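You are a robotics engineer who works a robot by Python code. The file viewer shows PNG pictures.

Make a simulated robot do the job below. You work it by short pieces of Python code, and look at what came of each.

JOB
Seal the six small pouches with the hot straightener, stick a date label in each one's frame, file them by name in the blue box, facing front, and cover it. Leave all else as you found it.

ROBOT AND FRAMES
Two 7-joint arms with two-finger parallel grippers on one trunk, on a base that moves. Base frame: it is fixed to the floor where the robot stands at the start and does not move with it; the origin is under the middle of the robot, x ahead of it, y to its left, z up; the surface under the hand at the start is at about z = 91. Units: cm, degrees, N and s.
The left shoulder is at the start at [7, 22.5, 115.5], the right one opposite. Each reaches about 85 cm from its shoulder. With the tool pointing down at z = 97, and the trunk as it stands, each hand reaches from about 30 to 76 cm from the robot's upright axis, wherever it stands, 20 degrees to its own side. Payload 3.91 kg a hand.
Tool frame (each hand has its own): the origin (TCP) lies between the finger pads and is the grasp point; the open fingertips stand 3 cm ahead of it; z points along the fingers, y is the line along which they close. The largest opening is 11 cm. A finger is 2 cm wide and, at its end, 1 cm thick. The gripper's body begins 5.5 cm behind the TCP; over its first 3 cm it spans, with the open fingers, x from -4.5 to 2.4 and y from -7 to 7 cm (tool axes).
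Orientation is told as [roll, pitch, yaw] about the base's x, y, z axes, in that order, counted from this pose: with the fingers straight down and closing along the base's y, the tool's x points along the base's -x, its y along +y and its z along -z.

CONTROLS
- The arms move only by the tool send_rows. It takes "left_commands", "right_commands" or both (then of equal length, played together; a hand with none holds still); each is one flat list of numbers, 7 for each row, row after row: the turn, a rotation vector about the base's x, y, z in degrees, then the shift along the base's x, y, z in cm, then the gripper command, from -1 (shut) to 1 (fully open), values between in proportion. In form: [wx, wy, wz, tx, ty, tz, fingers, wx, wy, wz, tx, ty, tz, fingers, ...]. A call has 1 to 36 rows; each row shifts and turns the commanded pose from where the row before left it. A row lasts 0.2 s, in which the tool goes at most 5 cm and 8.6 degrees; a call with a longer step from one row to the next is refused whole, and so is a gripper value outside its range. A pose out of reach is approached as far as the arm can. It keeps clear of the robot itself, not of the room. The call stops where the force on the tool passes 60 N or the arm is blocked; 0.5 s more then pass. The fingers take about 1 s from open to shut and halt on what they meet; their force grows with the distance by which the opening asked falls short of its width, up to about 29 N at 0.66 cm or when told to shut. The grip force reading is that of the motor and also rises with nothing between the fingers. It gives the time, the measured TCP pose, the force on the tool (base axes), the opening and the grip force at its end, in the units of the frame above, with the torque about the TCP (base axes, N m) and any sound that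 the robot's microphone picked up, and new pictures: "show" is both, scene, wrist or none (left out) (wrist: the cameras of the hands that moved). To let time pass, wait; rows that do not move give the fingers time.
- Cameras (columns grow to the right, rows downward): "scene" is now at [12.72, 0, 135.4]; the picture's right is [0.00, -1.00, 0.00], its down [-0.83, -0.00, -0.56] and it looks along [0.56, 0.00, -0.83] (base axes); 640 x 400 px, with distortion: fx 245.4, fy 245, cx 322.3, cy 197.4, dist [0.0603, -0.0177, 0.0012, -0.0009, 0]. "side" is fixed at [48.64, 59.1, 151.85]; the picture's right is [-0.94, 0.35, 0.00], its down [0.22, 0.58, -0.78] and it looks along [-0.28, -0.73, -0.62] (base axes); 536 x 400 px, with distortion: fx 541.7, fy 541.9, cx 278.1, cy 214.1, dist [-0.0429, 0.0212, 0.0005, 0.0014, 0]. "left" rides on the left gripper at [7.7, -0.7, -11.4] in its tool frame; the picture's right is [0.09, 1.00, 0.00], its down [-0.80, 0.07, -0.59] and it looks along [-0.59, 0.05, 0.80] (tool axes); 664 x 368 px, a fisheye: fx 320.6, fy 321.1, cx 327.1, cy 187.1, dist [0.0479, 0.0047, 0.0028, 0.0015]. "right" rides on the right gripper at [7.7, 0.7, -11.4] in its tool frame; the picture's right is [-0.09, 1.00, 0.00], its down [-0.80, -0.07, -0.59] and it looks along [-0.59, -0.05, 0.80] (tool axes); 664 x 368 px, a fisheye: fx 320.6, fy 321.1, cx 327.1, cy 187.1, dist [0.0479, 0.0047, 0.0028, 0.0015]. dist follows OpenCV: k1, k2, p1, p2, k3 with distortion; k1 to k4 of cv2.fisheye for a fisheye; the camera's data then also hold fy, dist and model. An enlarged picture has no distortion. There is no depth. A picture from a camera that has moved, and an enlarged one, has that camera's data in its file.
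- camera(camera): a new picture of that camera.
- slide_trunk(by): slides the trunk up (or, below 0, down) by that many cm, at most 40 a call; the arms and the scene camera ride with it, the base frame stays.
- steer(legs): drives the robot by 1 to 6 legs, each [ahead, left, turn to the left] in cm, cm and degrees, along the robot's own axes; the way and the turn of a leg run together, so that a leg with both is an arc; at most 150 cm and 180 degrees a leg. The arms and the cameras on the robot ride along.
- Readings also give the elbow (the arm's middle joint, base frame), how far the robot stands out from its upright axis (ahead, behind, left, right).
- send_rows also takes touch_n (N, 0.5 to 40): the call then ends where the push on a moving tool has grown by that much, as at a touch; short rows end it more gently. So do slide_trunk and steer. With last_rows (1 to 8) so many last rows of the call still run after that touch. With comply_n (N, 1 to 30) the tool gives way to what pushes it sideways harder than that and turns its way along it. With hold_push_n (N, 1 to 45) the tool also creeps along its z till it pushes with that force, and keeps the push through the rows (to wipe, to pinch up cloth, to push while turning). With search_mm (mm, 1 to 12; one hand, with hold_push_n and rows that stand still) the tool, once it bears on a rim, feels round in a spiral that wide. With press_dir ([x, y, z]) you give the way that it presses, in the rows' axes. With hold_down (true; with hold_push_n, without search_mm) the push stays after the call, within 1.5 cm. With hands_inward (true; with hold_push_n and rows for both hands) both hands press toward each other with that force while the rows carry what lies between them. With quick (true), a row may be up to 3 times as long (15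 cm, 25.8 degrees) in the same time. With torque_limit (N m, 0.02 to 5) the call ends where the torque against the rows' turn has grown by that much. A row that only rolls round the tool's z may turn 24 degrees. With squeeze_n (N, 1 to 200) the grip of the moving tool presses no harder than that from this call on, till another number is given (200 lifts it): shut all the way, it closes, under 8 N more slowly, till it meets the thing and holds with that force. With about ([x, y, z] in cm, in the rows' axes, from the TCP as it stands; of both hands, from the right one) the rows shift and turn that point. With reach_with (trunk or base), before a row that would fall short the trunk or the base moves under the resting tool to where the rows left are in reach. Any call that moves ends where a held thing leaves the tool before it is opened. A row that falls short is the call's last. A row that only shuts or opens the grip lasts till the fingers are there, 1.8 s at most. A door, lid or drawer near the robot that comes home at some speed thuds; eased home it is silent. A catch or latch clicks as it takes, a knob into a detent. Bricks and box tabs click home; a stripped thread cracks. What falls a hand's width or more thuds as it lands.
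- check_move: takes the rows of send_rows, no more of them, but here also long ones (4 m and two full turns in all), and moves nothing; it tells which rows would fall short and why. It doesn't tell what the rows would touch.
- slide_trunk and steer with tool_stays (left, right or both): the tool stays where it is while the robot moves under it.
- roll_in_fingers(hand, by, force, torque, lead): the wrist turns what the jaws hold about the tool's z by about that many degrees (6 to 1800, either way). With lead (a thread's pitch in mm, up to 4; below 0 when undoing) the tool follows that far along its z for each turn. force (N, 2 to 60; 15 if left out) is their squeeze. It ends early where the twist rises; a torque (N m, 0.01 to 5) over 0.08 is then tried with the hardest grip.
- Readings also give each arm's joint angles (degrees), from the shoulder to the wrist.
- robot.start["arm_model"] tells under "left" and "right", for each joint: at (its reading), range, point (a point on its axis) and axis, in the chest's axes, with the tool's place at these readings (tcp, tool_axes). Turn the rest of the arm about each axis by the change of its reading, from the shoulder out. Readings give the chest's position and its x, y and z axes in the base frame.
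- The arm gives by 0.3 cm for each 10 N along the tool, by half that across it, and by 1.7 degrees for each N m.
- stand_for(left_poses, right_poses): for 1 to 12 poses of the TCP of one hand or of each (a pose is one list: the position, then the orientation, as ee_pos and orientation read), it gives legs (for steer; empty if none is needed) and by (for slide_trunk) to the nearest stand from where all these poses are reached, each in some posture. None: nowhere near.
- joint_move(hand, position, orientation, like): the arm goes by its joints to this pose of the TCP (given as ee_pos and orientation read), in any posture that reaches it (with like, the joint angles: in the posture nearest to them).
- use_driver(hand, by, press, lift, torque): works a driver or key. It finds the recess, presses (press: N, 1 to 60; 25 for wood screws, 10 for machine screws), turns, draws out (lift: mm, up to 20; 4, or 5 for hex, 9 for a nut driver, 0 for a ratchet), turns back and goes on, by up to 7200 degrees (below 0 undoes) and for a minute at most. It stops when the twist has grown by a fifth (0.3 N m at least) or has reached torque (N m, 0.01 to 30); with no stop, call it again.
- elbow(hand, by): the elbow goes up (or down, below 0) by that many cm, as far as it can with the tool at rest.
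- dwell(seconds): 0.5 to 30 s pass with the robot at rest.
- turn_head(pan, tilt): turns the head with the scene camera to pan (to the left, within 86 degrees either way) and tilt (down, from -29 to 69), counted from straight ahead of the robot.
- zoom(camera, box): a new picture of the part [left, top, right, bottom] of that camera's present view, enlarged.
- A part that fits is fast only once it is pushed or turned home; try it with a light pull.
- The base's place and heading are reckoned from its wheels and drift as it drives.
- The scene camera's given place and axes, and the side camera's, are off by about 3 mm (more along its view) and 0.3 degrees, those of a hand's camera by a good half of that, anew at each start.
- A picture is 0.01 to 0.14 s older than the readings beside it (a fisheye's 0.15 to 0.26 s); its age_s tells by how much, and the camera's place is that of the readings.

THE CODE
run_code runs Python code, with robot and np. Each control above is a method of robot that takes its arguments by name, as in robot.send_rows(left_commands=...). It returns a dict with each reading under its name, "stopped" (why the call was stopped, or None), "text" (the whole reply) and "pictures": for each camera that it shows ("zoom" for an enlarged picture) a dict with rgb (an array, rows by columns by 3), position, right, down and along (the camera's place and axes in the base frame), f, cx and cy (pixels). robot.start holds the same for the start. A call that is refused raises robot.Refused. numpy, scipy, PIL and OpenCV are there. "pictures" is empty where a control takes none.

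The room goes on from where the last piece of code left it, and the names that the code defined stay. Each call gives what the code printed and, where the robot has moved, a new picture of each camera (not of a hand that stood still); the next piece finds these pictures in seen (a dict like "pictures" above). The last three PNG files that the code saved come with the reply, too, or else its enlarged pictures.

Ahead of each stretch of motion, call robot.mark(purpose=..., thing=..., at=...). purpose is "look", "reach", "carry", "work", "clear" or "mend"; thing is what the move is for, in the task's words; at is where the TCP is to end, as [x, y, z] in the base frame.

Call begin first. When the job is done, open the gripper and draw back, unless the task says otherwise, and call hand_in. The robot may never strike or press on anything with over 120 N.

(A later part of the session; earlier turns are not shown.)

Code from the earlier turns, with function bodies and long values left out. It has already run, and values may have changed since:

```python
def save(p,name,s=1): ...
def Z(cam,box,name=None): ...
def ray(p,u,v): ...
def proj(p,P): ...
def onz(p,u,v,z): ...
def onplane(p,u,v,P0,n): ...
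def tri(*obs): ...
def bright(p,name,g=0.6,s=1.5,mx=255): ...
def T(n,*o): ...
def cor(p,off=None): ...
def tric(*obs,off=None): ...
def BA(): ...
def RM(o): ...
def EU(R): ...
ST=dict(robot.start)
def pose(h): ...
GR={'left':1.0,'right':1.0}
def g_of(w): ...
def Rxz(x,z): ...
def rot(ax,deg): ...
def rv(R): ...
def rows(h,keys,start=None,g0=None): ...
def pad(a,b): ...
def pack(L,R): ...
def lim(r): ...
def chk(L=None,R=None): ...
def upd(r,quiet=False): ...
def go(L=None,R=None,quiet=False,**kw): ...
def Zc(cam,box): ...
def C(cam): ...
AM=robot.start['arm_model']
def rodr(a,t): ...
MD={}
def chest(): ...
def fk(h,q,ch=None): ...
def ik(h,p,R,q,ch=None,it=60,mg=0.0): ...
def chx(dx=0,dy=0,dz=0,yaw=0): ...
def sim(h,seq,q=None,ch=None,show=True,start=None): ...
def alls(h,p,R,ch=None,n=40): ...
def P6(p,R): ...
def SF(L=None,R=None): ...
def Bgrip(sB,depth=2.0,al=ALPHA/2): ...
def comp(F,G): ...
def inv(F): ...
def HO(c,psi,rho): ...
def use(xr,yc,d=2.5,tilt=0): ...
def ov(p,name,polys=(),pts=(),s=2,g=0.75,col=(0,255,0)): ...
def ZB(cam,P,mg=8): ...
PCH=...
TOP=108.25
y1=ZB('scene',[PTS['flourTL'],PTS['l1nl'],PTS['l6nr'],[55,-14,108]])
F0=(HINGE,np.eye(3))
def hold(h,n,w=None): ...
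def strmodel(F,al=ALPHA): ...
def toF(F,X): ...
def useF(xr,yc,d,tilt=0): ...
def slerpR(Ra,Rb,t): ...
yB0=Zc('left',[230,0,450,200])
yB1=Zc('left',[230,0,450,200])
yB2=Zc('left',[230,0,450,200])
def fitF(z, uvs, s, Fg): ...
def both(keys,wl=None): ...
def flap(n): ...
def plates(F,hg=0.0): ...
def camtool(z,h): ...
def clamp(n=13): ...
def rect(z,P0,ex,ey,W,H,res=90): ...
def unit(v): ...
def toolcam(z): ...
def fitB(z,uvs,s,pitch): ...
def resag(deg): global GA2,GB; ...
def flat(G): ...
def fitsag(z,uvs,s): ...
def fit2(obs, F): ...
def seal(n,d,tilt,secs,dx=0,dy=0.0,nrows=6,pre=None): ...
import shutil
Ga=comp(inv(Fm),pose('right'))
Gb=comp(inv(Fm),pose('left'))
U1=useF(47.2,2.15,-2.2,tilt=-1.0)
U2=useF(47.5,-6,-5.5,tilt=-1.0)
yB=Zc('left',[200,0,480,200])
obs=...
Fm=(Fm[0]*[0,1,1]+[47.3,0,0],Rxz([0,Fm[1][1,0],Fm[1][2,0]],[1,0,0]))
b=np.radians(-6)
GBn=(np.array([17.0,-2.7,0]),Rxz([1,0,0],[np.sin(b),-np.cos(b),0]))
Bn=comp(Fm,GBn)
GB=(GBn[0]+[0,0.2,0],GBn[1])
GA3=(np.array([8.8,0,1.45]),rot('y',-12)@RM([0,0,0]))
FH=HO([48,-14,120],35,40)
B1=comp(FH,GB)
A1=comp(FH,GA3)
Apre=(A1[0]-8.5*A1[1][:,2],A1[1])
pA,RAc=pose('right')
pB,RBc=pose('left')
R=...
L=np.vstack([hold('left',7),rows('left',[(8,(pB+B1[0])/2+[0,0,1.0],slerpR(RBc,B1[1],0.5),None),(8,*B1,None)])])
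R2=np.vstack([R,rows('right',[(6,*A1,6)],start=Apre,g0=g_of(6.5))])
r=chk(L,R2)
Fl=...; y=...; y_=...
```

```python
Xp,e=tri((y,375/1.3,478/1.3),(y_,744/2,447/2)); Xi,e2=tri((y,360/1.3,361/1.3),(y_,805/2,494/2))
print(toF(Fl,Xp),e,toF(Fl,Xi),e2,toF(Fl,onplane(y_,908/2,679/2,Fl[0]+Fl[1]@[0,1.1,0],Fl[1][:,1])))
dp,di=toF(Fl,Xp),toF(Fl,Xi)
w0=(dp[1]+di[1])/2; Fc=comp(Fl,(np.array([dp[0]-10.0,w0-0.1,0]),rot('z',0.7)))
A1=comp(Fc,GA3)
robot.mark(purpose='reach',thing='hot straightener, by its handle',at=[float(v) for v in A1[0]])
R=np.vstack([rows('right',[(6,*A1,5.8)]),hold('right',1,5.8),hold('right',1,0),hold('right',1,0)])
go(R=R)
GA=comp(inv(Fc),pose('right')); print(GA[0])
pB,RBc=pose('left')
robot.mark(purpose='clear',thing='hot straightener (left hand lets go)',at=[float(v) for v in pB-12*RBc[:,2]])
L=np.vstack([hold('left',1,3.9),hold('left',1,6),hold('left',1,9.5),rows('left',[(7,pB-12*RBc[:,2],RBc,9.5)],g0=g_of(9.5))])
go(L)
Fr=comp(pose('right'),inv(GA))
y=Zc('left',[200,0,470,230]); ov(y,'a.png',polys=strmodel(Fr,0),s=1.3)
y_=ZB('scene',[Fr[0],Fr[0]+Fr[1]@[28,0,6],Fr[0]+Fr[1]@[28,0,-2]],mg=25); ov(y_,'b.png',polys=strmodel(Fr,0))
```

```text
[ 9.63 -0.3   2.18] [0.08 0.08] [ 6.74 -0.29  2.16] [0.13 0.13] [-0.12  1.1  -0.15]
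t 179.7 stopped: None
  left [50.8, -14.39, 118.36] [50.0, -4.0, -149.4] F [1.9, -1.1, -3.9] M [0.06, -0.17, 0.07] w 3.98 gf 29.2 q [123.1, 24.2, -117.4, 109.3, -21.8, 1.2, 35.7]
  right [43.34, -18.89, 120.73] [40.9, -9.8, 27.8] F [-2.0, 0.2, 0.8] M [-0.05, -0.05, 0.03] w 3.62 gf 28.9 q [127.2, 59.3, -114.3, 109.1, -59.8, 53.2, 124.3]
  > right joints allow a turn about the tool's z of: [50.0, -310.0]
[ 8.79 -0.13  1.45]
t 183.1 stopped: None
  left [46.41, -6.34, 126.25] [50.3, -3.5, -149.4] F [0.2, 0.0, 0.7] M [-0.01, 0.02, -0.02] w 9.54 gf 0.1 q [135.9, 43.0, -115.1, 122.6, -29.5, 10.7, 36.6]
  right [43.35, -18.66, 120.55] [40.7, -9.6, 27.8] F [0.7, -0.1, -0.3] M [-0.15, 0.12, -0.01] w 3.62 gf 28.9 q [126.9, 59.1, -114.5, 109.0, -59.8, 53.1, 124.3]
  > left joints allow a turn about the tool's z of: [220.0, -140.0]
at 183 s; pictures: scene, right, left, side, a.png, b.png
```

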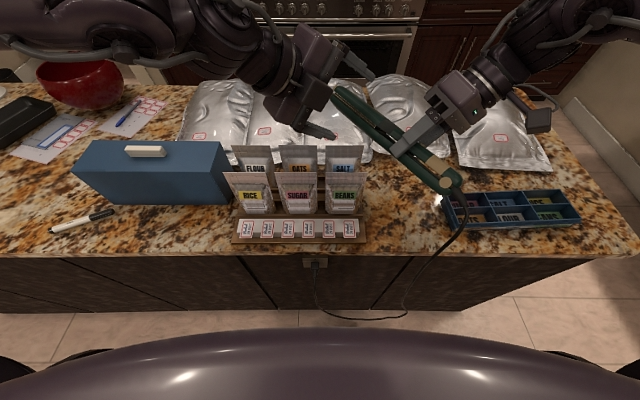

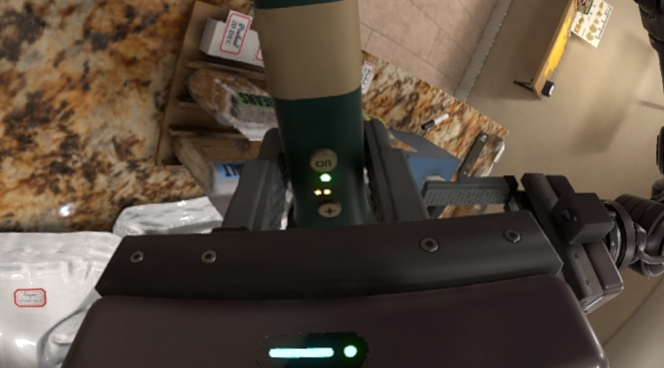

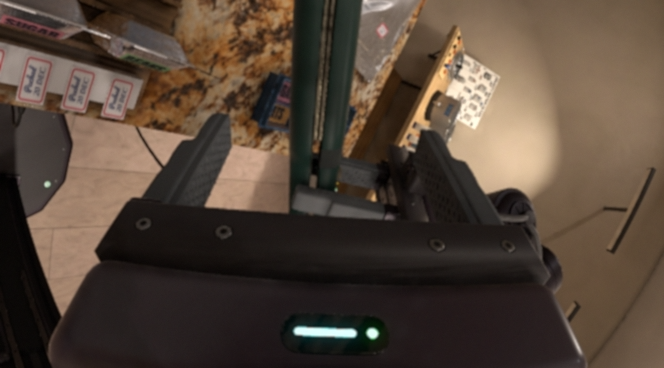

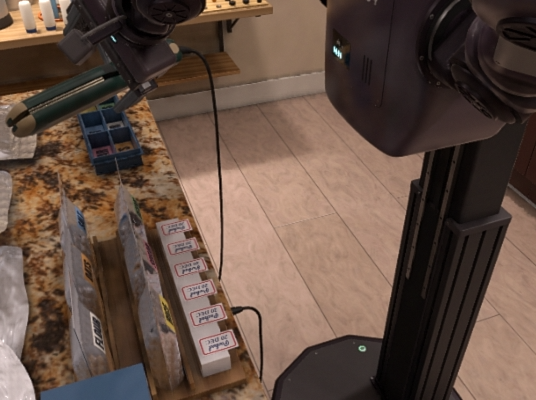

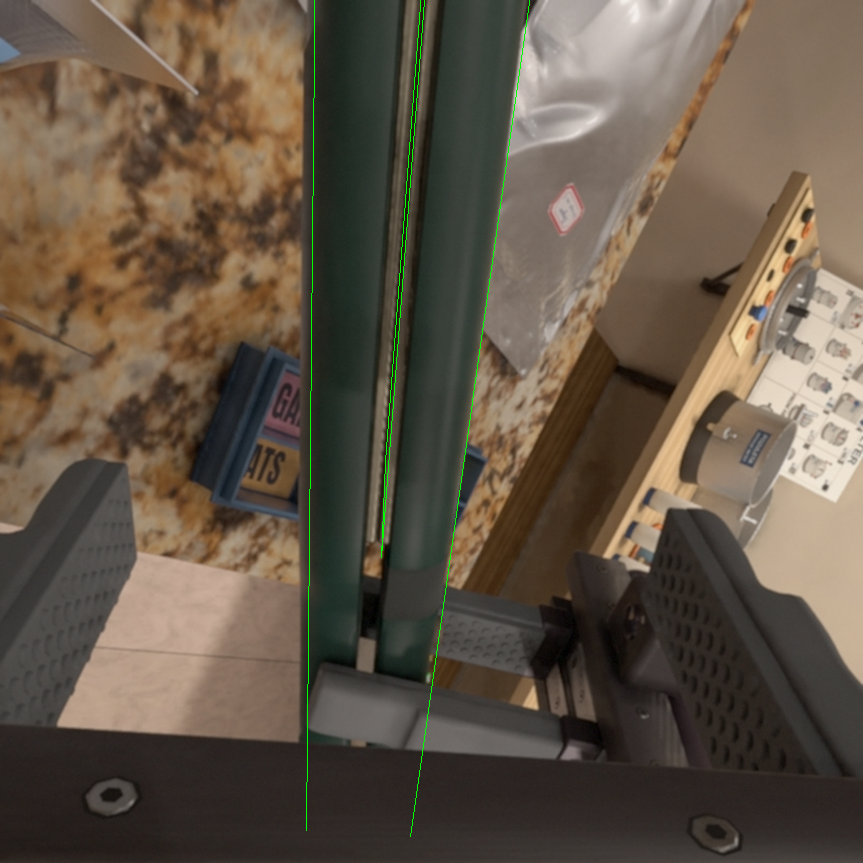

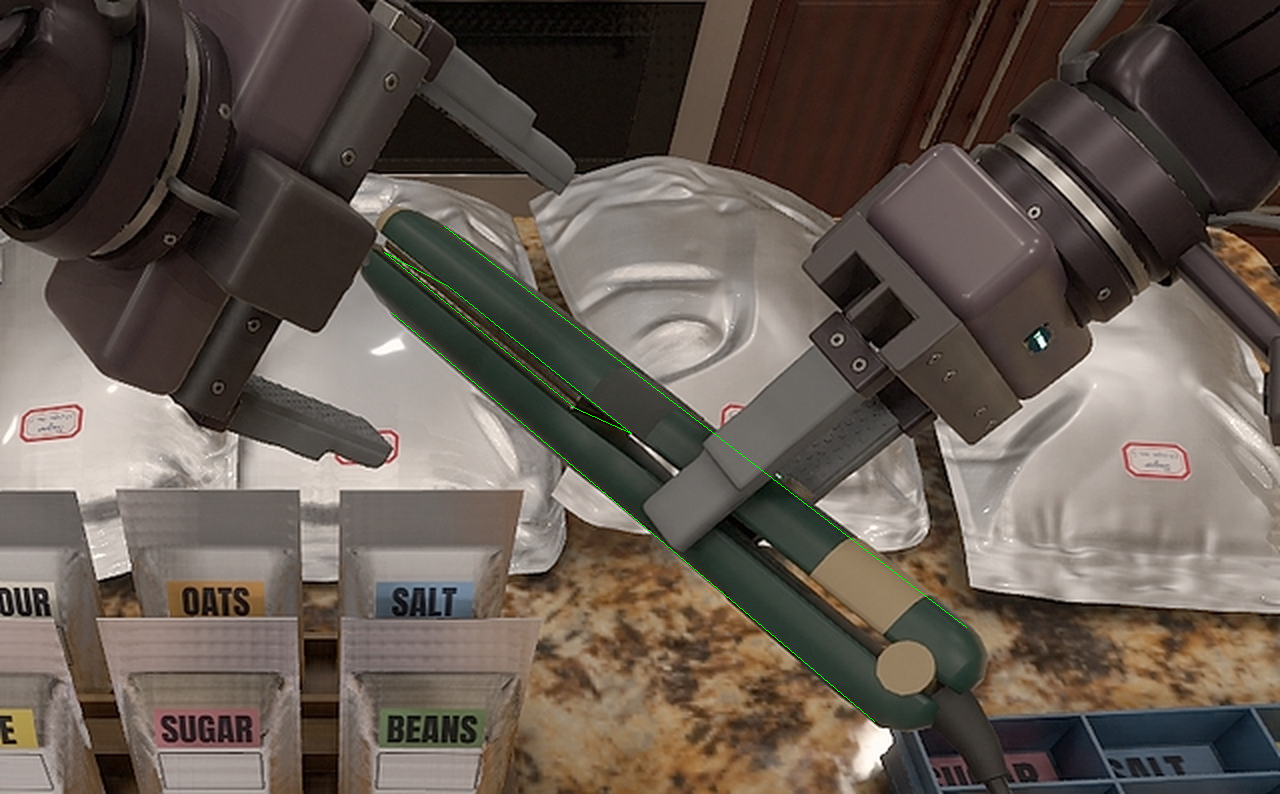

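```python
# pouch frame: origin at the middle of the flap's top edge, columns X (to its right), Y (up), Z (face normal)
RP0=np.stack([[0,-1,0],[0,0,1],[-1,0,0]],1).astype(float)
def rackF(n): return np.array([PCH[n][0],PCH[n][1],TOP]),RP0
FRC=np.array([0,-10.0,1.9])   # frame centre in pouch frame
def pgrip(gam,sx=-1,dx=0,depth=3.5):
    g=np.radians(gam); z=np.array([np.sin(g),-np.cos(g),0]); tipc=np.array([dx+1.5*np.tan(g),-depth+abs(np.sin(g)),0])
    return tipc-3*z,Rxz([sx,0,0],z)
def presF(c,yaw,pitch=90):
    R=rot('z',yaw)@rot('y',pitch)@RP0; return np.array(c,float)-R@FRC,R
# label frame: origin centre, columns X (long), Y (up), Z (normal)
LABY=[14.55,9.58,4.6,-0.37,-5.35,-10.32]
def labF(i): return np.array([40.26,LABY[i],95.15]),np.eye(3)
def lgrip(yaw,ov_=1.35):
    z=rot('z',yaw)@[1,0,0]; tip=np.array([-2.4+ov_-abs(np.sin(np.radians(yaw))),0,0]); return tip-3*z,Rxz([0,-1,0],z)
def layF(P,th,h=0.0):
    Rl=rot('y',th); return comp(P,(FRC+[2.4,0,h]-Rl@[2.4,0,0],Rl))
def margin(h,q): return np.minimum(q-MD[h]['lo'],MD[h]['hi']-q).min().round(0)
for gam in (0,25):
  for yaw in (110,135):
    P=presF([46,-3,119],yaw); G=pgrip(gam); print('--- gam',gam,'yaw',yaw)
    a=comp(rackF('SALT'),G); b=comp(rackF('RICE'),G); m=comp(presF([48,-2,118],yaw/2,45),G)
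    sim('left',[a,(a[0]+[0,0,12],a[1]),m,comp(P,G),m,b])
for ly in (0,25):
    for i in (0,5):
        s=alls('right',*comp(labF(i),lgrip(ly)),n=16); print('label',i,ly); [print('   ',q.round(0),e.round(0)) for q,e in s[::max(1,len(s)//4)]]
```

```text
--- gam 0 yaw 110
left [ 55.56  -9.02 107.75] [  0.   0. -90.] q [ 115.  -11. -128.   61.  -63.   41.   74.] err 0.0 worst 0.0 elbow [ 34.  11. 141.] wrist [ 56.  -9. 127.]
left [ 55.56  -9.02 119.75] [  0.   0. -90.] q [ 127.  -14. -130.   55.  -70.   57.   66.] err 0.0 worst 0.0 elbow [ 31.   9. 146.] wrist [ 56.  -9. 139.]
left [ 52.62   4.6  123.37] [-45.   0. -35.] q [ 120.   18. -124.   60.  -84.   81.   91.] err 0.0 worst 0.0 elbow [ 33.  26. 144.] wrist [ 60.  16. 137.]
left [ 42.75   5.93 117.1 ] [-90.   0.  20.] q [ 40.  83. -65. 129.   6.  26. 158.] err 0.0 worst 0.0 elbow [ 11.  48. 126.] wrist [ 36.  24. 117.]
left [ 52.62   4.6  123.37] [-45.   0. -35.] q [ 120.   18. -123.   61.  -83.   81.   92.] err 0.0 worst 0.0 elbow [ 33.  26. 144.] wrist [ 60.  16. 137.]
left [ 47.16  13.33 107.75] [  0.   0. -90.] q [ 127.   33. -130.  107.  -64.   23.   69.] err 0.0 worst 0.0 elbow [ 29.  34. 144.] wrist [ 47.  13. 127.]
--- gam 0 yaw 135
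left [ 55.56  -9.02 107.75] [  0.   0. -90.] q [ 115.  -11. -128.   61.  -63.   41.   74.] err 0.0 worst 0.0 elbow [ 34.  11. 141.] wrist [ 56.  -9. 127.]
left [ 55.56  -9.02 119.75] [  0.   0. -90.] q [ 127.  -14. -130.   55.  -70.   57.   66.] err 0.0 worst 0.0 elbow [ 31.   9. 146.] wrist [ 56.  -9. 139.]
left [ 51.08   5.45 123.37] [-45.   0. -22.] q [110.  37. -95.  78. -80.  56. 118.] err 0.0 worst 0.0 elbow [ 31.  35. 138.] wrist [ 56.  18. 137.]
left [ 39.28   3.72 117.1 ] [-90.   0.  45.] q [  99.   75. -147.  144.   43.   -7.  144.] err 1.8 worst 1.8 elbow [ 16.  47. 130.] wrist [ 27.  17. 116.]
left [ 51.08   5.45 123.37] [-45.   0. -22.] q [ 134.   36. -137.   89.  -21.   70.  156.] err 0.0 worst 1.1 elbow [ 26.  35. 146.] wrist [ 56.  18. 137.]
left [ 47.16  13.33 107.75] [  0.   0. -90.] q [ 138.   23. -147.  110.  -45.   30.   76.] err 0.0 worst 0.0 elbow [ 27.  29. 150.] wrist [ 47.  13. 127.]
--- gam 25 yaw 110
left [ 55.56  -8.45 107.89] [  0. -25. -90.] q [ 110.   13. -118.   79.  -44.   32.   78.] err 0.0 worst 0.0 elbow [ 35.  23. 139.] wrist [ 56.  -0. 125.]
left [ 55.56  -8.45 119.89] [  0. -25. -90.] q [ 122.   13. -115.   76.  -51.   43.   79.] err 0.0 worst 0.0 elbow [ 33.  23. 145.] wrist [ 56.  -0. 137.]
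left [ 52.22   5.01 123.47] [-48. -17. -17.] q [107.  51. -93.  95. -55.  44. 130.] err 0.0 worst 0.0 elbow [ 27.  40. 136.] wrist [ 53.  20. 136.]
left [ 42.17   5.87 117.1 ] [-90.   0.  45.] q [  63.   85. -101.  143.   27.   -6.  149.] err 0.0 worst 0.0 elbow [ 11.  48. 128.] wrist [ 29.  19. 117.]
left [ 52.22   5.01 123.47] [-48. -17. -17.] q [105.  51. -91.  94. -57.  44. 129.] err 0.0 worst 0.0 elbow [ 27.  40. 135.] wrist [ 53.  20. 136.]
left [ 47.16  13.9  107.89] [  0. -25. -90.] q [ 113.   57. -115.  108.  -60.   26.   55.] err 0.0 worst 0.0 elbow [ 24.  42. 136.] wrist [ 47.  22. 125.]
--- gam 25 yaw 135
left [ 55.56  -8.45 107.89] [  0. -25. -90.] q [ 110.   13. -118.   79.  -44.   32.   78.] err 0.0 worst 0.0 elbow [ 35.  23. 139.] wrist [ 56.  -0. 125.]
left [ 55.56  -8.45 119.89] [  0. -25. -90.] q [ 122.   13. -115.   76.  -51.   43.   79.] err 0.0 worst 0.0 elbow [ 33.  23. 145.] wrist [ 56.  -0. 137.]
left [ 50.6    5.76 123.47] [-48. -17.  -4.] q [107.  60. -91. 107. -50.  33. 145.] err 0.0 worst 0.0 elbow [ 23.  43. 135.] wrist [ 48.  20. 136.]
left [ 38.78   3.42 117.1 ] [-90.   0.  70.] q [  44.   47. -109.  144.   84.  -25.   95.] err 3.1 worst 3.8 elbow [ 22.  39. 114.] wrist [ 22.   9. 115.]
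left [ 50.6    5.76 123.47] [-48. -17.  -4.] q [ 142.   52. -138.  110.  -18.   39.  160.] err 0.0 worst 3.8 elbow [ 20.  41. 144.] wrist [ 48.  20. 136.]
left [ 47.16  13.9  107.89] [  0. -25. -90.] q [ 135.   46. -147.  111.  -36.   33.   66.] err 0.0 worst 0.0 elbow [ 23.  39. 144.] wrist [ 47.  22. 125.]
label 0 0
label 5 0
    [ -1.  26. -83. 106.  84.  -0. -80.] [  7. -38. 102.]
    [ -50.  -11.  -24.  114.    8.   25. -111.] [-14. -20. 110.]
    [ -51.  -12.  -22.  114.    5.   26. -113.] [-14. -19. 110.]
    [ -54.  -23.  -15.  114.  -10.   25. -120.] [-14. -14. 112.]
    [ -54.  -23.  -15.  114.  -10.   25. -120.] [-14. -14. 112.]
label 0 25
    [  28.   -1. -114.   80.   82.  -25.  -68.] [ 20. -24. 103.]
    [  63.  -23. -130.   81.  -80. -112.  111.] [ 31. -14. 117.]
    [ -30.  -12.  -46.   92.   13.   18. -116.] [ -6. -19. 104.]
    [ -34.  -16.  -41.   93.    5.   19. -121.] [ -7. -17. 105.]
    [ -39.  -23.  -33.   93.   -8.   19. -130.] [ -9. -14. 108.]
label 5 25
    [-32.  35. -39. 118.  26.  15. -80.] [ -5. -43. 108.]
    [170. 133. 112. 116.  50.   9. -70.] [  4. -47. 108.]
    [ -48.  -11.    0.  118.  -34.   13. -108.] [-13. -21. 109.]
    [ -47.  -23.    9.  117.  -48.   10. -113.] [-12. -15. 109.]
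    [ -47.  -23.    9.  116.  -48.    9. -114.] [-12. -15. 109.]
at 183 s; pictures: none, as the robot has not moved
```

```python
import inspect
print(pose('right'),pose('left'))
print(GA, F0)
print(ST.keys())
print(GR)
```

```text
(array([ 43.35, -18.66, 120.55]), array([[-0.87, -0.45, -0.19],
       [-0.46,  0.62,  0.64],
       [-0.17,  0.64, -0.75]])) (array([ 46.41,  -6.34, 126.25]), array([[ 0.86,  0.37,  0.36],
       [ 0.51, -0.53, -0.68],
       [-0.06,  0.77, -0.64]]))
(array([ 8.79, -0.13,  1.45]), array([[-0.98, -0.  ,  0.21],
       [-0.  ,  1.  ,  0.  ],
       [-0.21,  0.  , -0.98]])) (array([ 33.05, -22.55,  93.1 ]), array([[1., 0., 0.],
       [0., 1., 0.],
       [0., 0., 1.]]))
dict_keys(['stopped', 'text', 'time', 'left_ee_pos', 'left_orientation', 'left_ft_force', 'left_moment', 'left_grip_width', 'left_gripper_force', 'left_joint angles', 'left_elbow', 'right_ee_pos', 'right_orientation', 'right_ft_force', 'right_moment', 'right_grip_width', 'right_gripper_force', 'right_joint angles', 'right_elbow', 'trunk travel left (down, up)', 'robot x, y, heading', 'stands out', 'chest position', 'chest axes', 'head pan, tilt', 'pictures', 'arm_model', 'left_mean force', 'right_mean force', "right joints allow a turn about the tool's z of", "left joints allow a turn about the tool's z of", 'heard'])
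{'left': np.float64(0.7272727272727273), 'right': np.float64(-1.0)}
at 183 s; pictures: none, as the robot has not moved
```

```python
from PIL import Image
sc=C('scene'); sd=C('side')
Image.fromarray(sc['rgb']).resize((1280,800)).save('a.png')
Image.fromarray(sd['rgb']).resize((1072,800)).save('b.png')
print(ST['right_joint angles'],ST['left_joint angles'],ST['chest position'],ST['robot x, y, heading'])
```

```text
[126.9, 59.1, -114.5, 109.0, -59.8, 53.1, 124.3] [135.9, 43.0, -115.1, 122.6, -29.5, 10.7, 36.6] [0.58, -4.15, 129.9] [-0.3, -4.38, -0.0]
at 183 s; pictures: a.png, b.png
```

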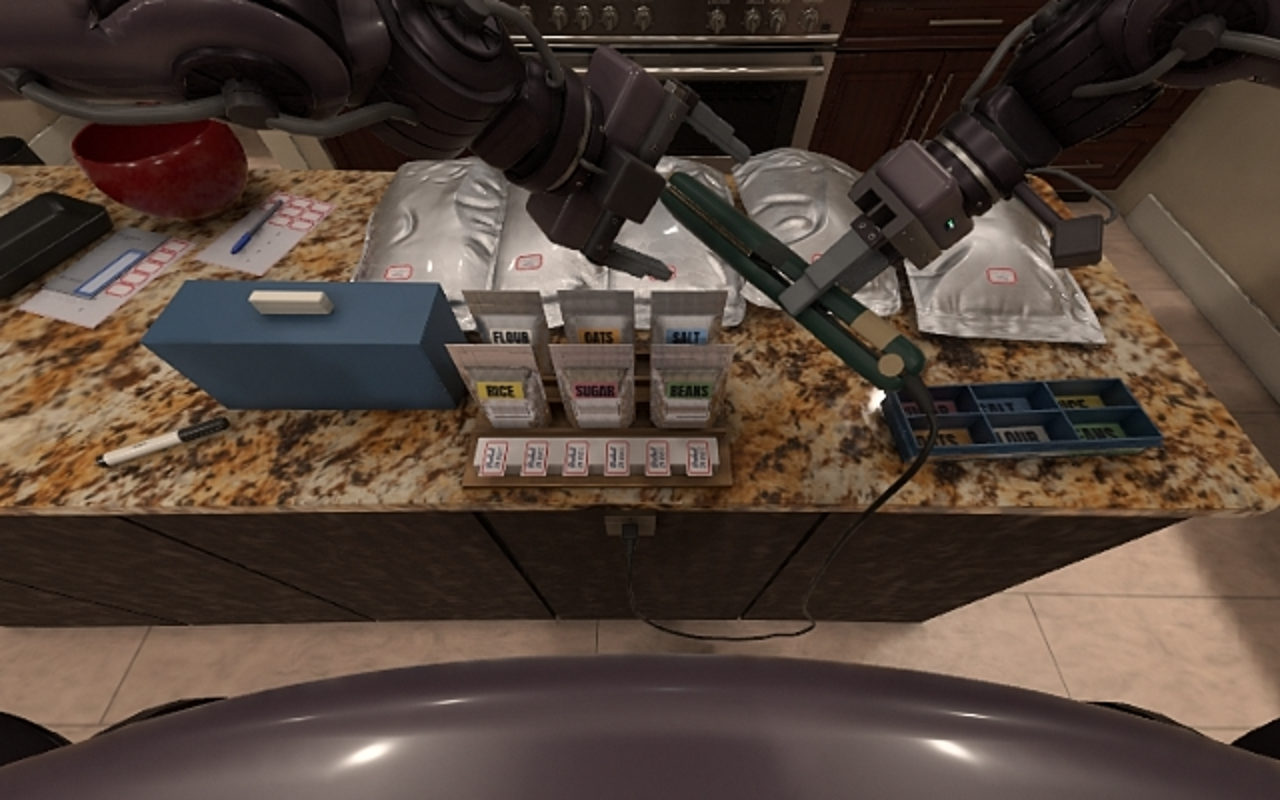

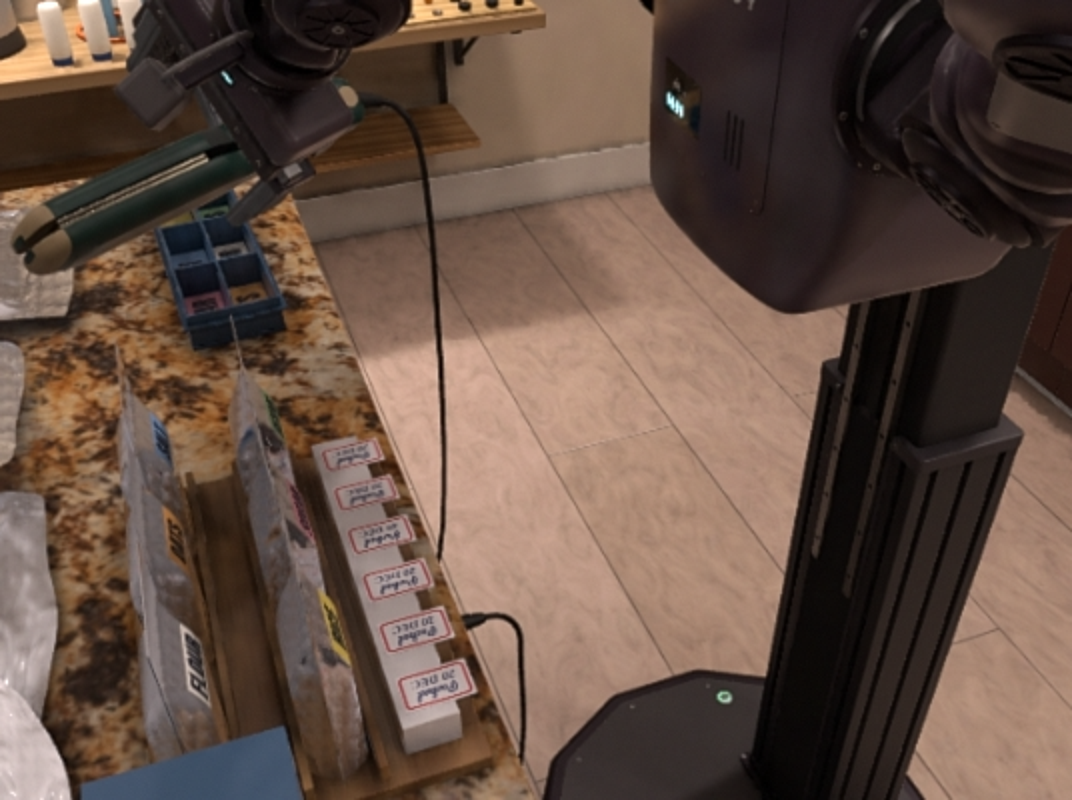

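```python
z1=Zc('scene',[215,135,375,235])
Image.fromarray(z1['rgb']).resize((1280,int(1280*z1['rgb'].shape[0]/z1['rgb'].shape[1]))).save('a.png')
z2=Zc('scene',[300,138,375,190])
Image.fromarray(z2['rgb']).resize((1280,int(1280*z2['rgb'].shape[0]/z2['rgb'].shape[1]))).save('b.png')
z3=Zc('scene',[218,138,293,190])
Image.fromarray(z3['rgb']).resize((1280,int(1280*z3['rgb'].shape[0]/z3['rgb'].shape[1]))).save('c.png')
print(z1['rgb'].shape)
```

```text
(397, 640, 3)
at 183 s; pictures: a.png, b.png, c.png
```

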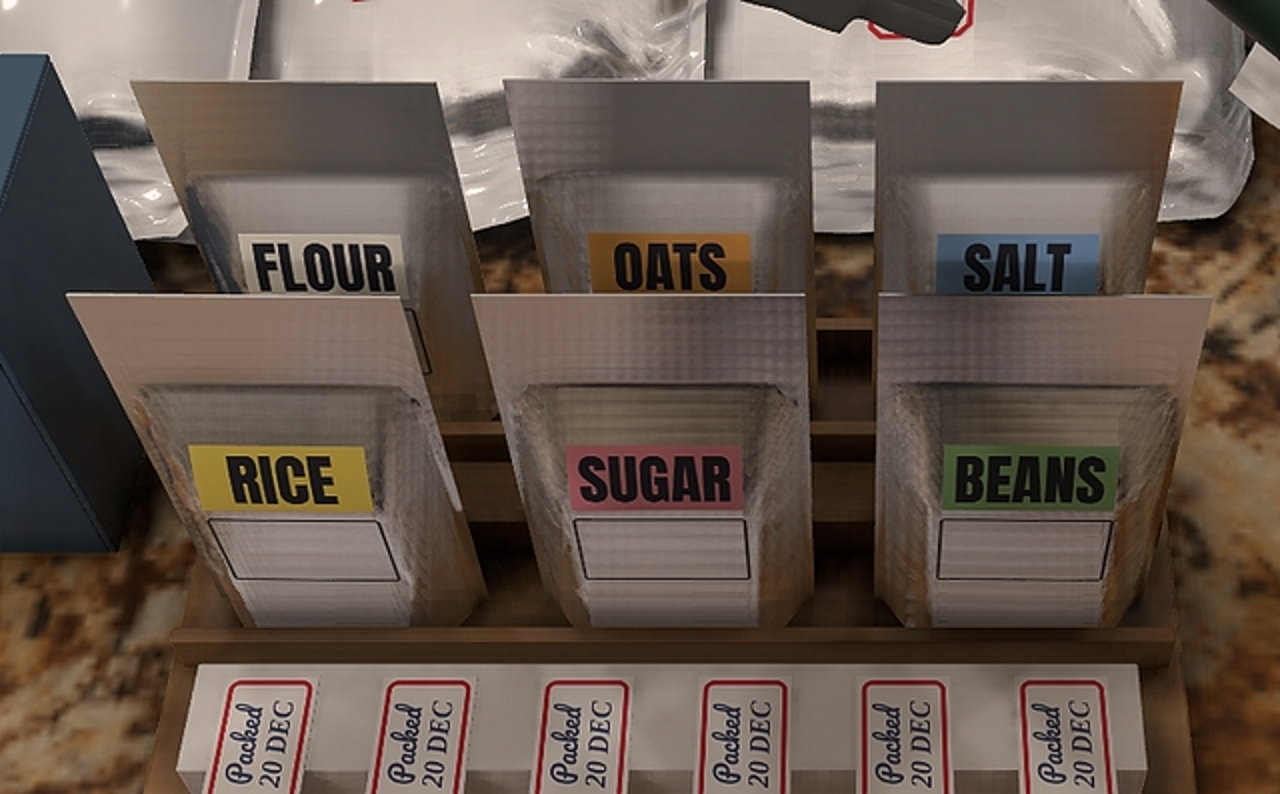

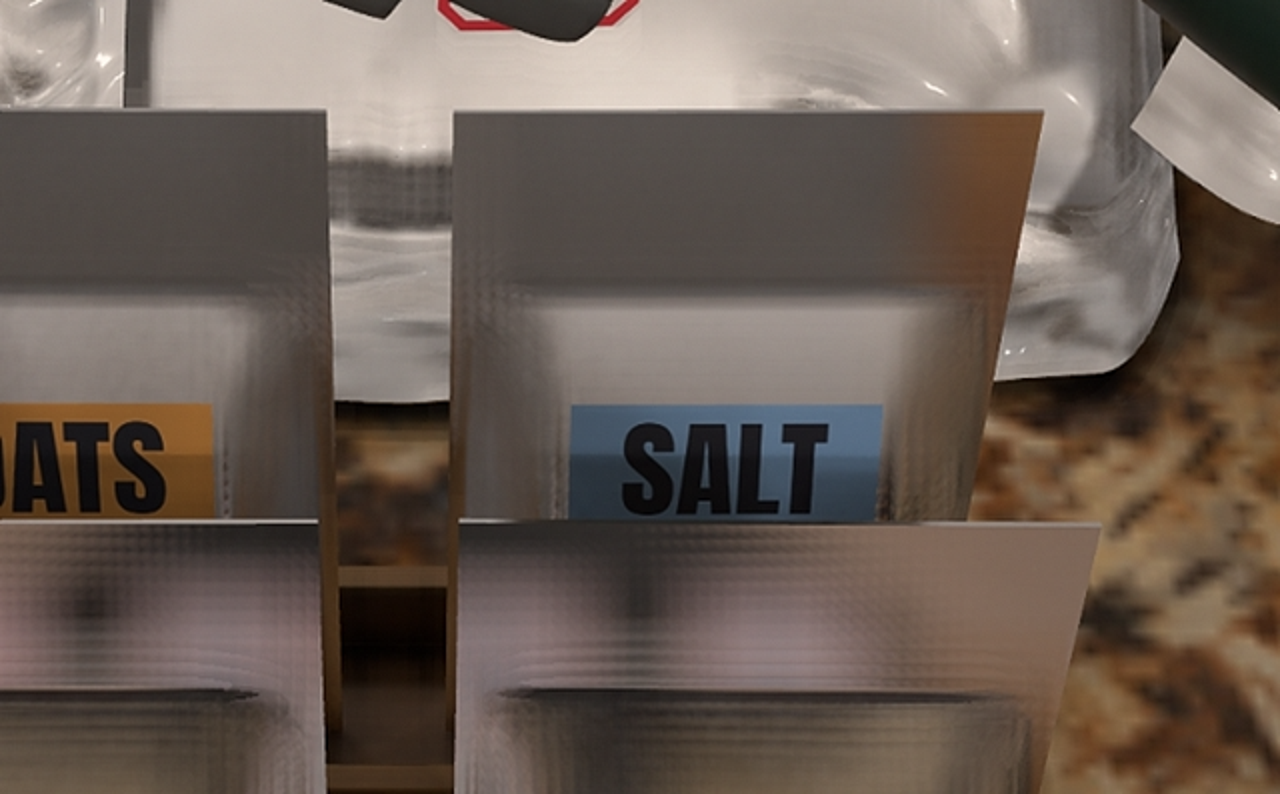

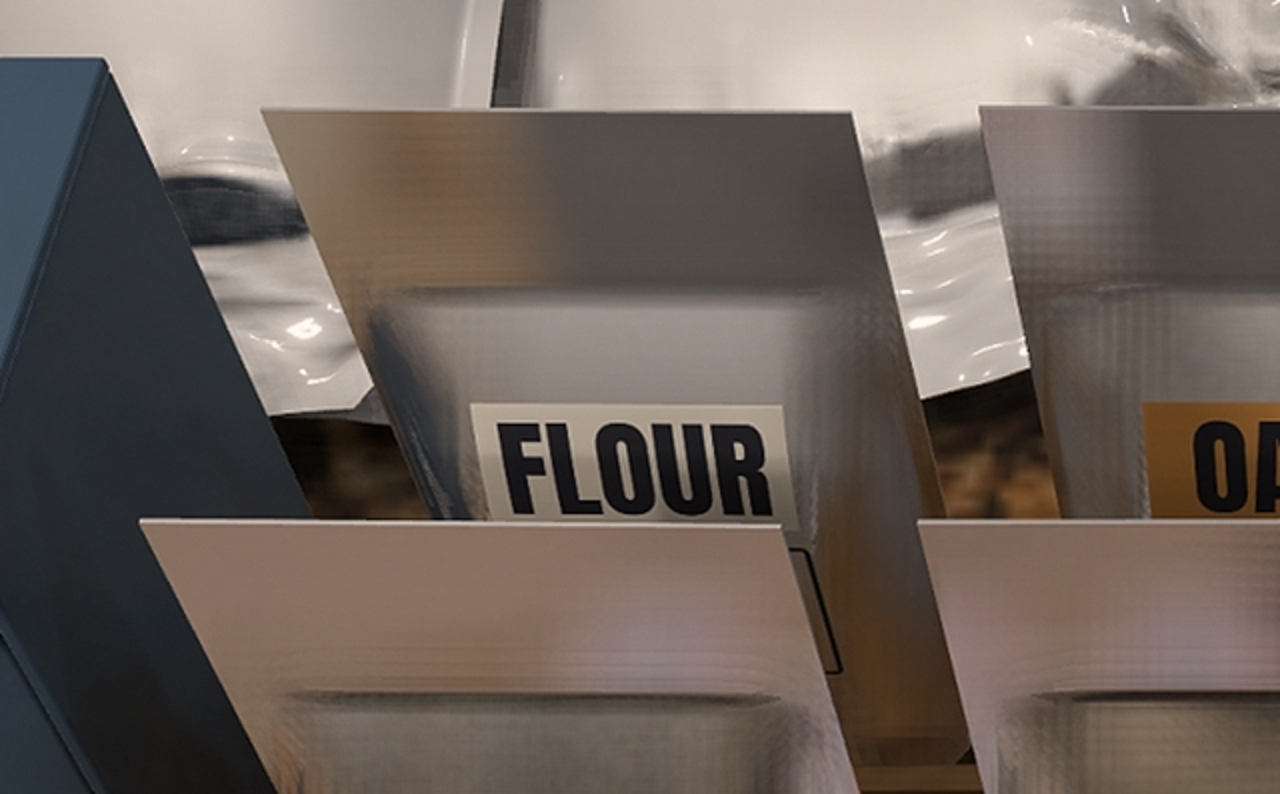

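```python
import types
def side_by(ims,name,h=640):
    o=[np.array(Image.fromarray(i).resize((int(i.shape[1]*h/i.shape[0]),h),Image.LANCZOS)) for i in ims]
    Image.fromarray(np.hstack(o)).save(name)
side_by([y1['rgb']],'a.png',800)
side_by([yB0['rgb'],yB1['rgb']],'b.png',700)
side_by([yB2['rgb'],yB['rgb']],'c.png',700)
print(ST['text'])
```

```text
time: 183.1
left_ee_pos: [46.41, -6.34, 126.25]
left_orientation: [50.3, -3.5, -149.4]
left_ft_force: [0.2, 0.0, 0.7]
left_moment: [-0.01, 0.02, -0.02]
left_grip_width: 9.54
left_gripper_force: 0.1
left_joint angles: [135.9, 43.0, -115.1, 122.6, -29.5, 10.7, 36.6]
left_elbow: [23.48, 37.43, 145.95]
right_ee_pos: [43.35, -18.66, 120.55]
right_orientation: [40.7, -9.6, 27.8]
right_ft_force: [0.7, -0.1, -0.3]
right_moment: [-0.15, 0.12, -0.01]
right_grip_width: 3.62
right_gripper_force: 28.9
right_joint angles: [126.9, 59.1, -114.5, 109.0, -59.8, 53.1, 124.3]
right_elbow: [21.08, -51.39, 139.37]
left joints allow a turn about the tool's z of: [220.0, -140.0]
trunk travel left (down, up): [-79.4, 14.6]
robot x, y, heading: [-0.3, -4.38, -0.0]
stands out: [52.7, 26.5, 49.0, 55.0]
chest position: [0.58, -4.15, 129.9]
chest axes: [[1.0, -0.0004, -0.0041], [0.0004, 1.0, 0.0007], [0.0041, -0.0007, 1.0]]
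head pan, tilt: [0.1, 55.7]
at 183 s; pictures: a.png, b.png, c.png
```

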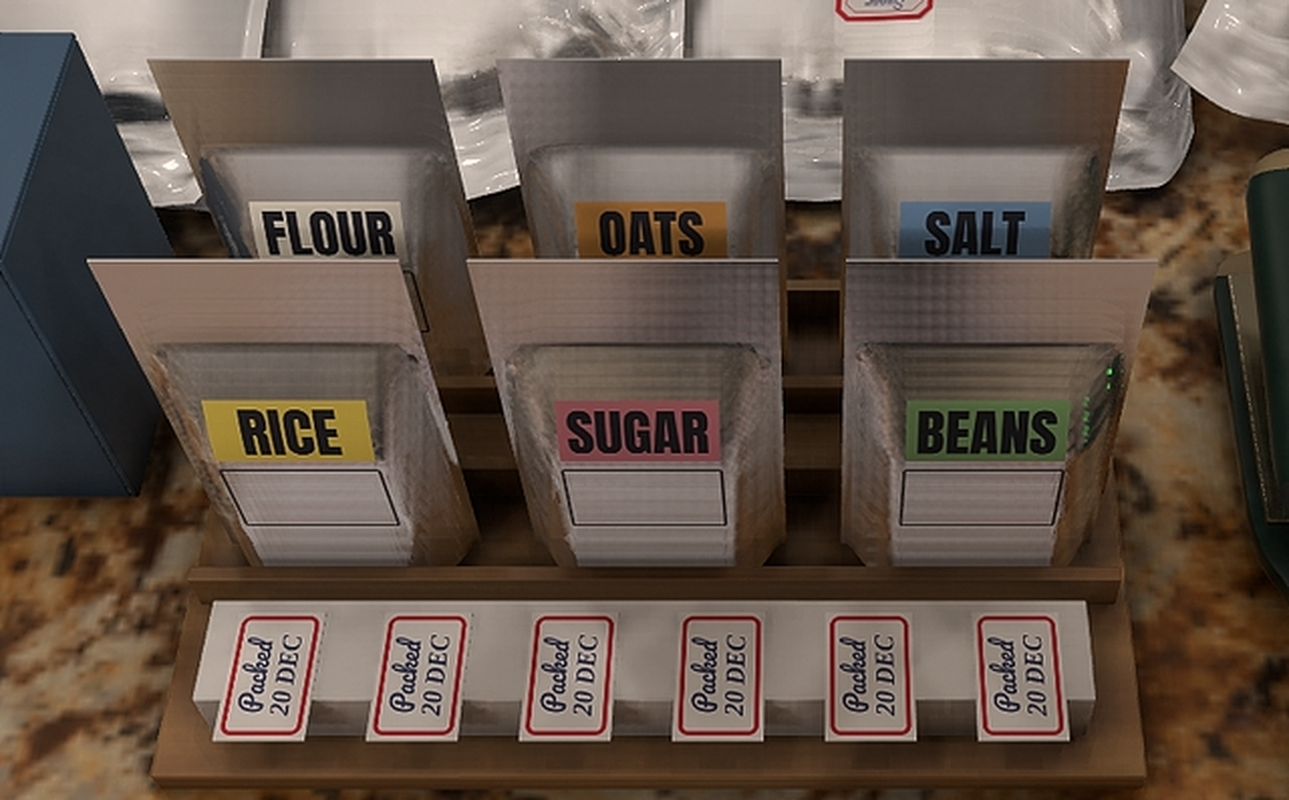

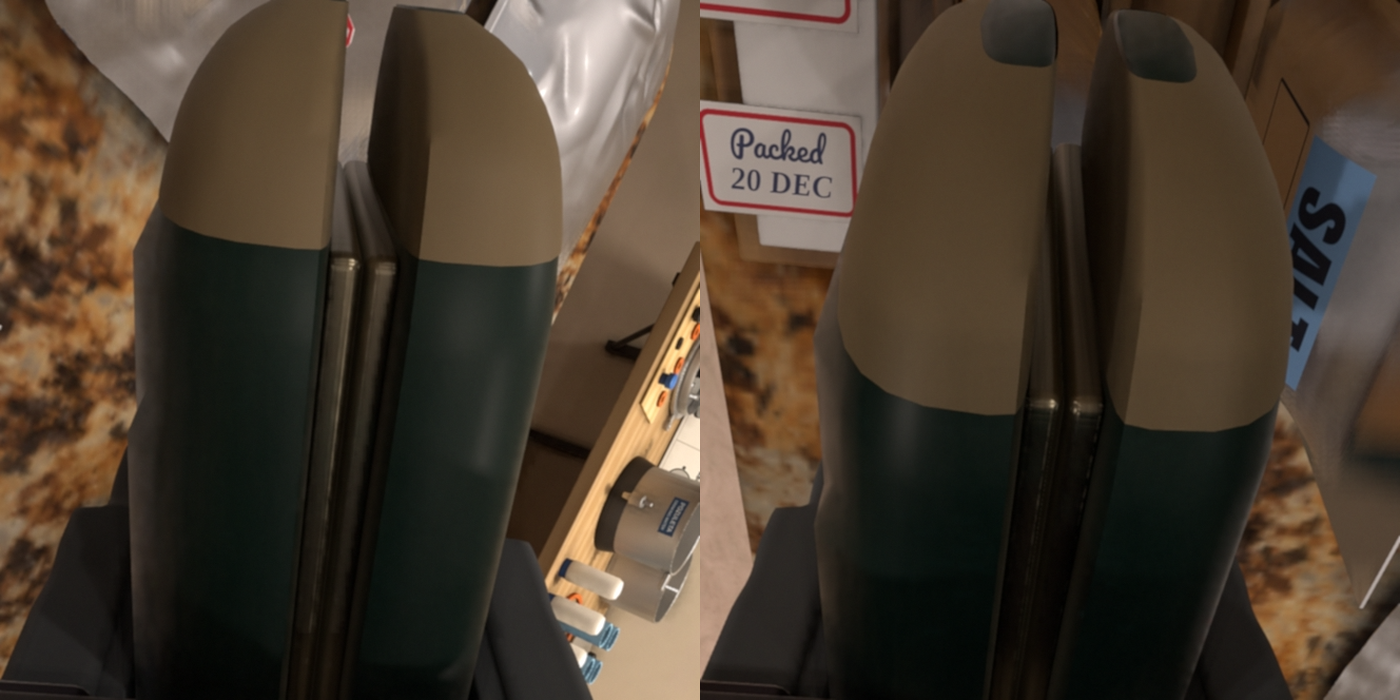

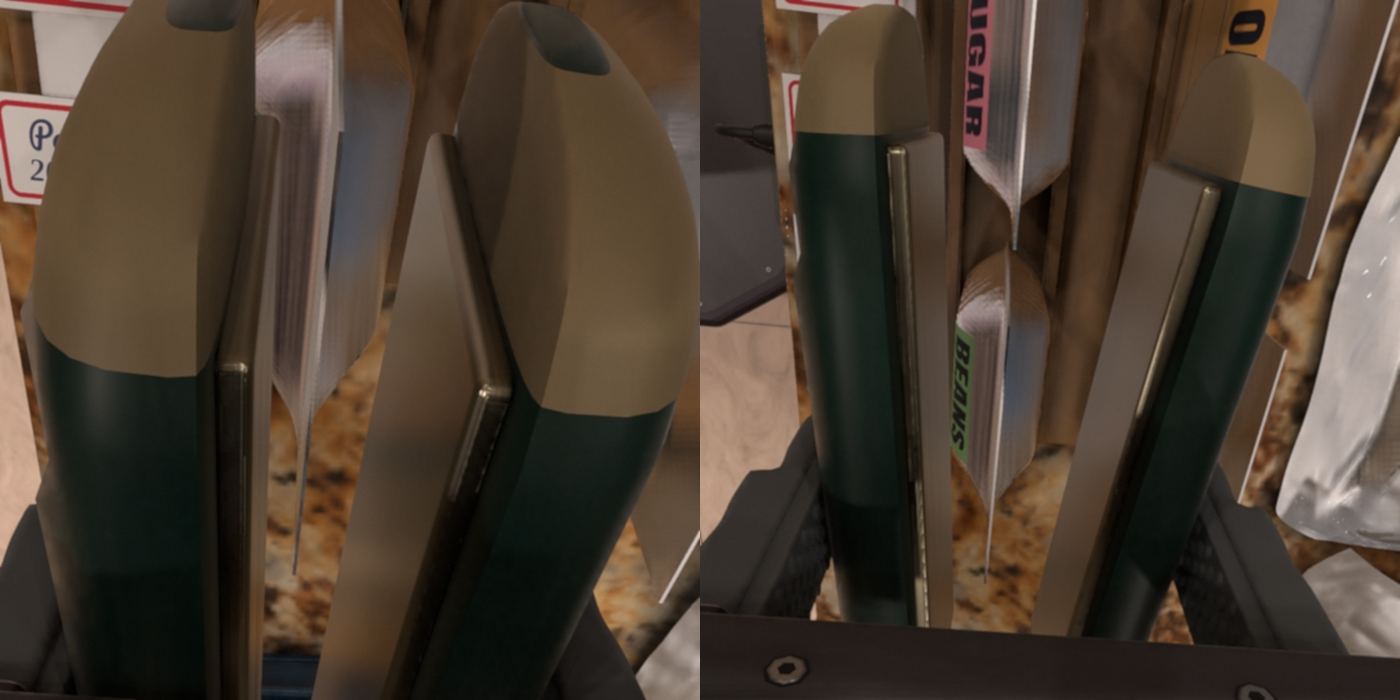

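```python
np.set_printoptions(precision=2,suppress=True,linewidth=160)
print('pgrip',pgrip(0)); print('rackF',rackF('BEANS')); print('FRC',FRC)
print('labF',labF(0)); print('lgrip25',lgrip(25)); print('lgrip0',lgrip(0))
P=presF([46,-3,119],110); print('P',P); print('lay',layF(P,22,0)); print('lay0',layF(P,0,0))
print(P6(*comp(P,pgrip(0))),P6(*comp(layF(P,22,0),lgrip(25))))
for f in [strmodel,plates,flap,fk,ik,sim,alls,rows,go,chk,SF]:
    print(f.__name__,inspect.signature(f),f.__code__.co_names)
print(AM['right'])
```

```text
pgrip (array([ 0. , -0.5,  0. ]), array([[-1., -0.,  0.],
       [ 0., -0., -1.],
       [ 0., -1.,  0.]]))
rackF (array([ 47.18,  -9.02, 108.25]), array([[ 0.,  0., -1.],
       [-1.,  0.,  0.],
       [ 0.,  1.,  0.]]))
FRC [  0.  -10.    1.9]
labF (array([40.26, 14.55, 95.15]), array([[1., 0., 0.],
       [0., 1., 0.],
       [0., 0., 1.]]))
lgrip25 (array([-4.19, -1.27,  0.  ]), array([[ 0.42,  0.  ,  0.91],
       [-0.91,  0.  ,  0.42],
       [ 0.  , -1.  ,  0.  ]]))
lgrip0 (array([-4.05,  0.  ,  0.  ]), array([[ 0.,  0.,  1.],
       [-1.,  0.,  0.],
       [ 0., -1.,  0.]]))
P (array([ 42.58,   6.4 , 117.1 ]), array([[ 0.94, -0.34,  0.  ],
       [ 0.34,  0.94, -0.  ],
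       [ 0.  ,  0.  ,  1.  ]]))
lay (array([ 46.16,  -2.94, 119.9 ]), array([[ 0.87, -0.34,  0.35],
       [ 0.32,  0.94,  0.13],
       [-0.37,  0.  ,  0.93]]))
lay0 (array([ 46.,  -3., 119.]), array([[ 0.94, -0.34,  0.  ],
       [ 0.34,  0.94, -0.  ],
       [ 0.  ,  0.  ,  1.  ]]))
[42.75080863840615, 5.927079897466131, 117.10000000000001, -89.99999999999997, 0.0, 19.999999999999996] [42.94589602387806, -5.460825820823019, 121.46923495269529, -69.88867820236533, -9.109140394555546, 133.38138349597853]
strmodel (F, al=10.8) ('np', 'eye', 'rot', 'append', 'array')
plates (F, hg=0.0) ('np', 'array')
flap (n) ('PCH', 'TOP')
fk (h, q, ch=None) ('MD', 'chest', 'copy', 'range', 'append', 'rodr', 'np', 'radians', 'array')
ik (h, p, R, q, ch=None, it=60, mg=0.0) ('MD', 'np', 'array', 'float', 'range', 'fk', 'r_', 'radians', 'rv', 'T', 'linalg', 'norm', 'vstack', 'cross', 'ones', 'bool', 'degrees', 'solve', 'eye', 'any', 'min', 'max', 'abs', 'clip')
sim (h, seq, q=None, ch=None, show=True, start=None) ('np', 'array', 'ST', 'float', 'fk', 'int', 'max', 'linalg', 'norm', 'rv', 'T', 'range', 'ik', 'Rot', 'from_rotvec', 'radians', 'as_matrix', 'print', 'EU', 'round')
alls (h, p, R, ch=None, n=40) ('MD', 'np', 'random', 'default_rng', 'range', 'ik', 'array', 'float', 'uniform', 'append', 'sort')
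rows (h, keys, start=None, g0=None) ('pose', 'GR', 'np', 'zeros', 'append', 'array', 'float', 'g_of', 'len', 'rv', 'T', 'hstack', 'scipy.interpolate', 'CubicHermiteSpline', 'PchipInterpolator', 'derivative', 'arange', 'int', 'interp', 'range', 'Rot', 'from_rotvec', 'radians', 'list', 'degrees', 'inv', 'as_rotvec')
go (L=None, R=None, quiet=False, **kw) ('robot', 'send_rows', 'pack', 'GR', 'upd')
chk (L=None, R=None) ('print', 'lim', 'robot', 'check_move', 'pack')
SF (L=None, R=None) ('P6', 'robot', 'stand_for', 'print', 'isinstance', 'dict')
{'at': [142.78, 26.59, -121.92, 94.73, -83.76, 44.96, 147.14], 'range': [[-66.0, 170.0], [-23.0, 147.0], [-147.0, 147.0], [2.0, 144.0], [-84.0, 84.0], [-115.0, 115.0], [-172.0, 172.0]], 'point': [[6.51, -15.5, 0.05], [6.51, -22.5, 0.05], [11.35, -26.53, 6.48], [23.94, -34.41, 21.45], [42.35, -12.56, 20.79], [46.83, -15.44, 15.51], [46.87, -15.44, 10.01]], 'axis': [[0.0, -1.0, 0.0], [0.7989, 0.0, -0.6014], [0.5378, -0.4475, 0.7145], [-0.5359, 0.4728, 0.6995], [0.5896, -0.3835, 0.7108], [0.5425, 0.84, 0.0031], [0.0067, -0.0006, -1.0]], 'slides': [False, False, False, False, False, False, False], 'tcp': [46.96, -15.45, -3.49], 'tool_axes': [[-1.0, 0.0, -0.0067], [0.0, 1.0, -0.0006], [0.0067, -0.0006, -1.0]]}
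at 183 s; pictures: none, as the robot has not moved
```

```python
def lg2(yaw,cam=-1,ov_=1.35):
    p,R=lgrip(yaw,ov_)
    if cam>0: R=R@np.diag([-1,-1,1.])
    return p,R
Pp=presF([46,-3,119],110)
Lp=[comp(rackF(n),pgrip(0)) for n in PCH]+[comp(Pp,pgrip(0))]
for cam in (-1,1):
  for yaw in (0,12,25):
    Rp=[comp(labF(i),lg2(yaw,cam)) for i in (0,2,5)]+[comp(layF(Pp,22,0),lg2(yaw,cam))]
    r=robot.stand_for(left_poses=[P6(*x) for x in Lp],right_poses=[P6(*x) for x in Rp])
    print(cam,yaw,r.get('legs'),r.get('by'),r['text'][:200] if isinstance(r,dict) else r)
s0=robot.start['pictures']
side_by([s0['side']['rgb']],'a.png',800)
side_by([s0['scene']['rgb']],'b.png',800)
```

```text
-1 0 [[0.0, 15.0, 0.0], [0.0, 0.0, -15.0]] 0.0 legs: [[0.0, 15.0, 0.0], [0.0, 0.0, -15.0]]
by: 0.0
-1 12 [[0.0, 7.5, 0.0], [0.0, 0.0, -15.0]] 0.0 legs: [[0.0, 7.5, 0.0], [0.0, 0.0, -15.0]]
by: 0.0
-1 25 [] 0.0 legs: []
by: 0.0
1 0 [[0.0, 15.0, 0.0], [0.0, 0.0, -15.0]] 0.0 legs: [[0.0, 15.0, 0.0], [0.0, 0.0, -15.0]]
by: 0.0
1 12 [[0.0, 7.5, 0.0], [0.0, 0.0, -15.0]] 0.0 legs: [[0.0, 7.5, 0.0], [0.0, 0.0, -15.0]]
by: 0.0
1 25 [] 0.0 legs: []
by: 0.0
at 183 s; pictures: scene, side, a.png, b.png
```

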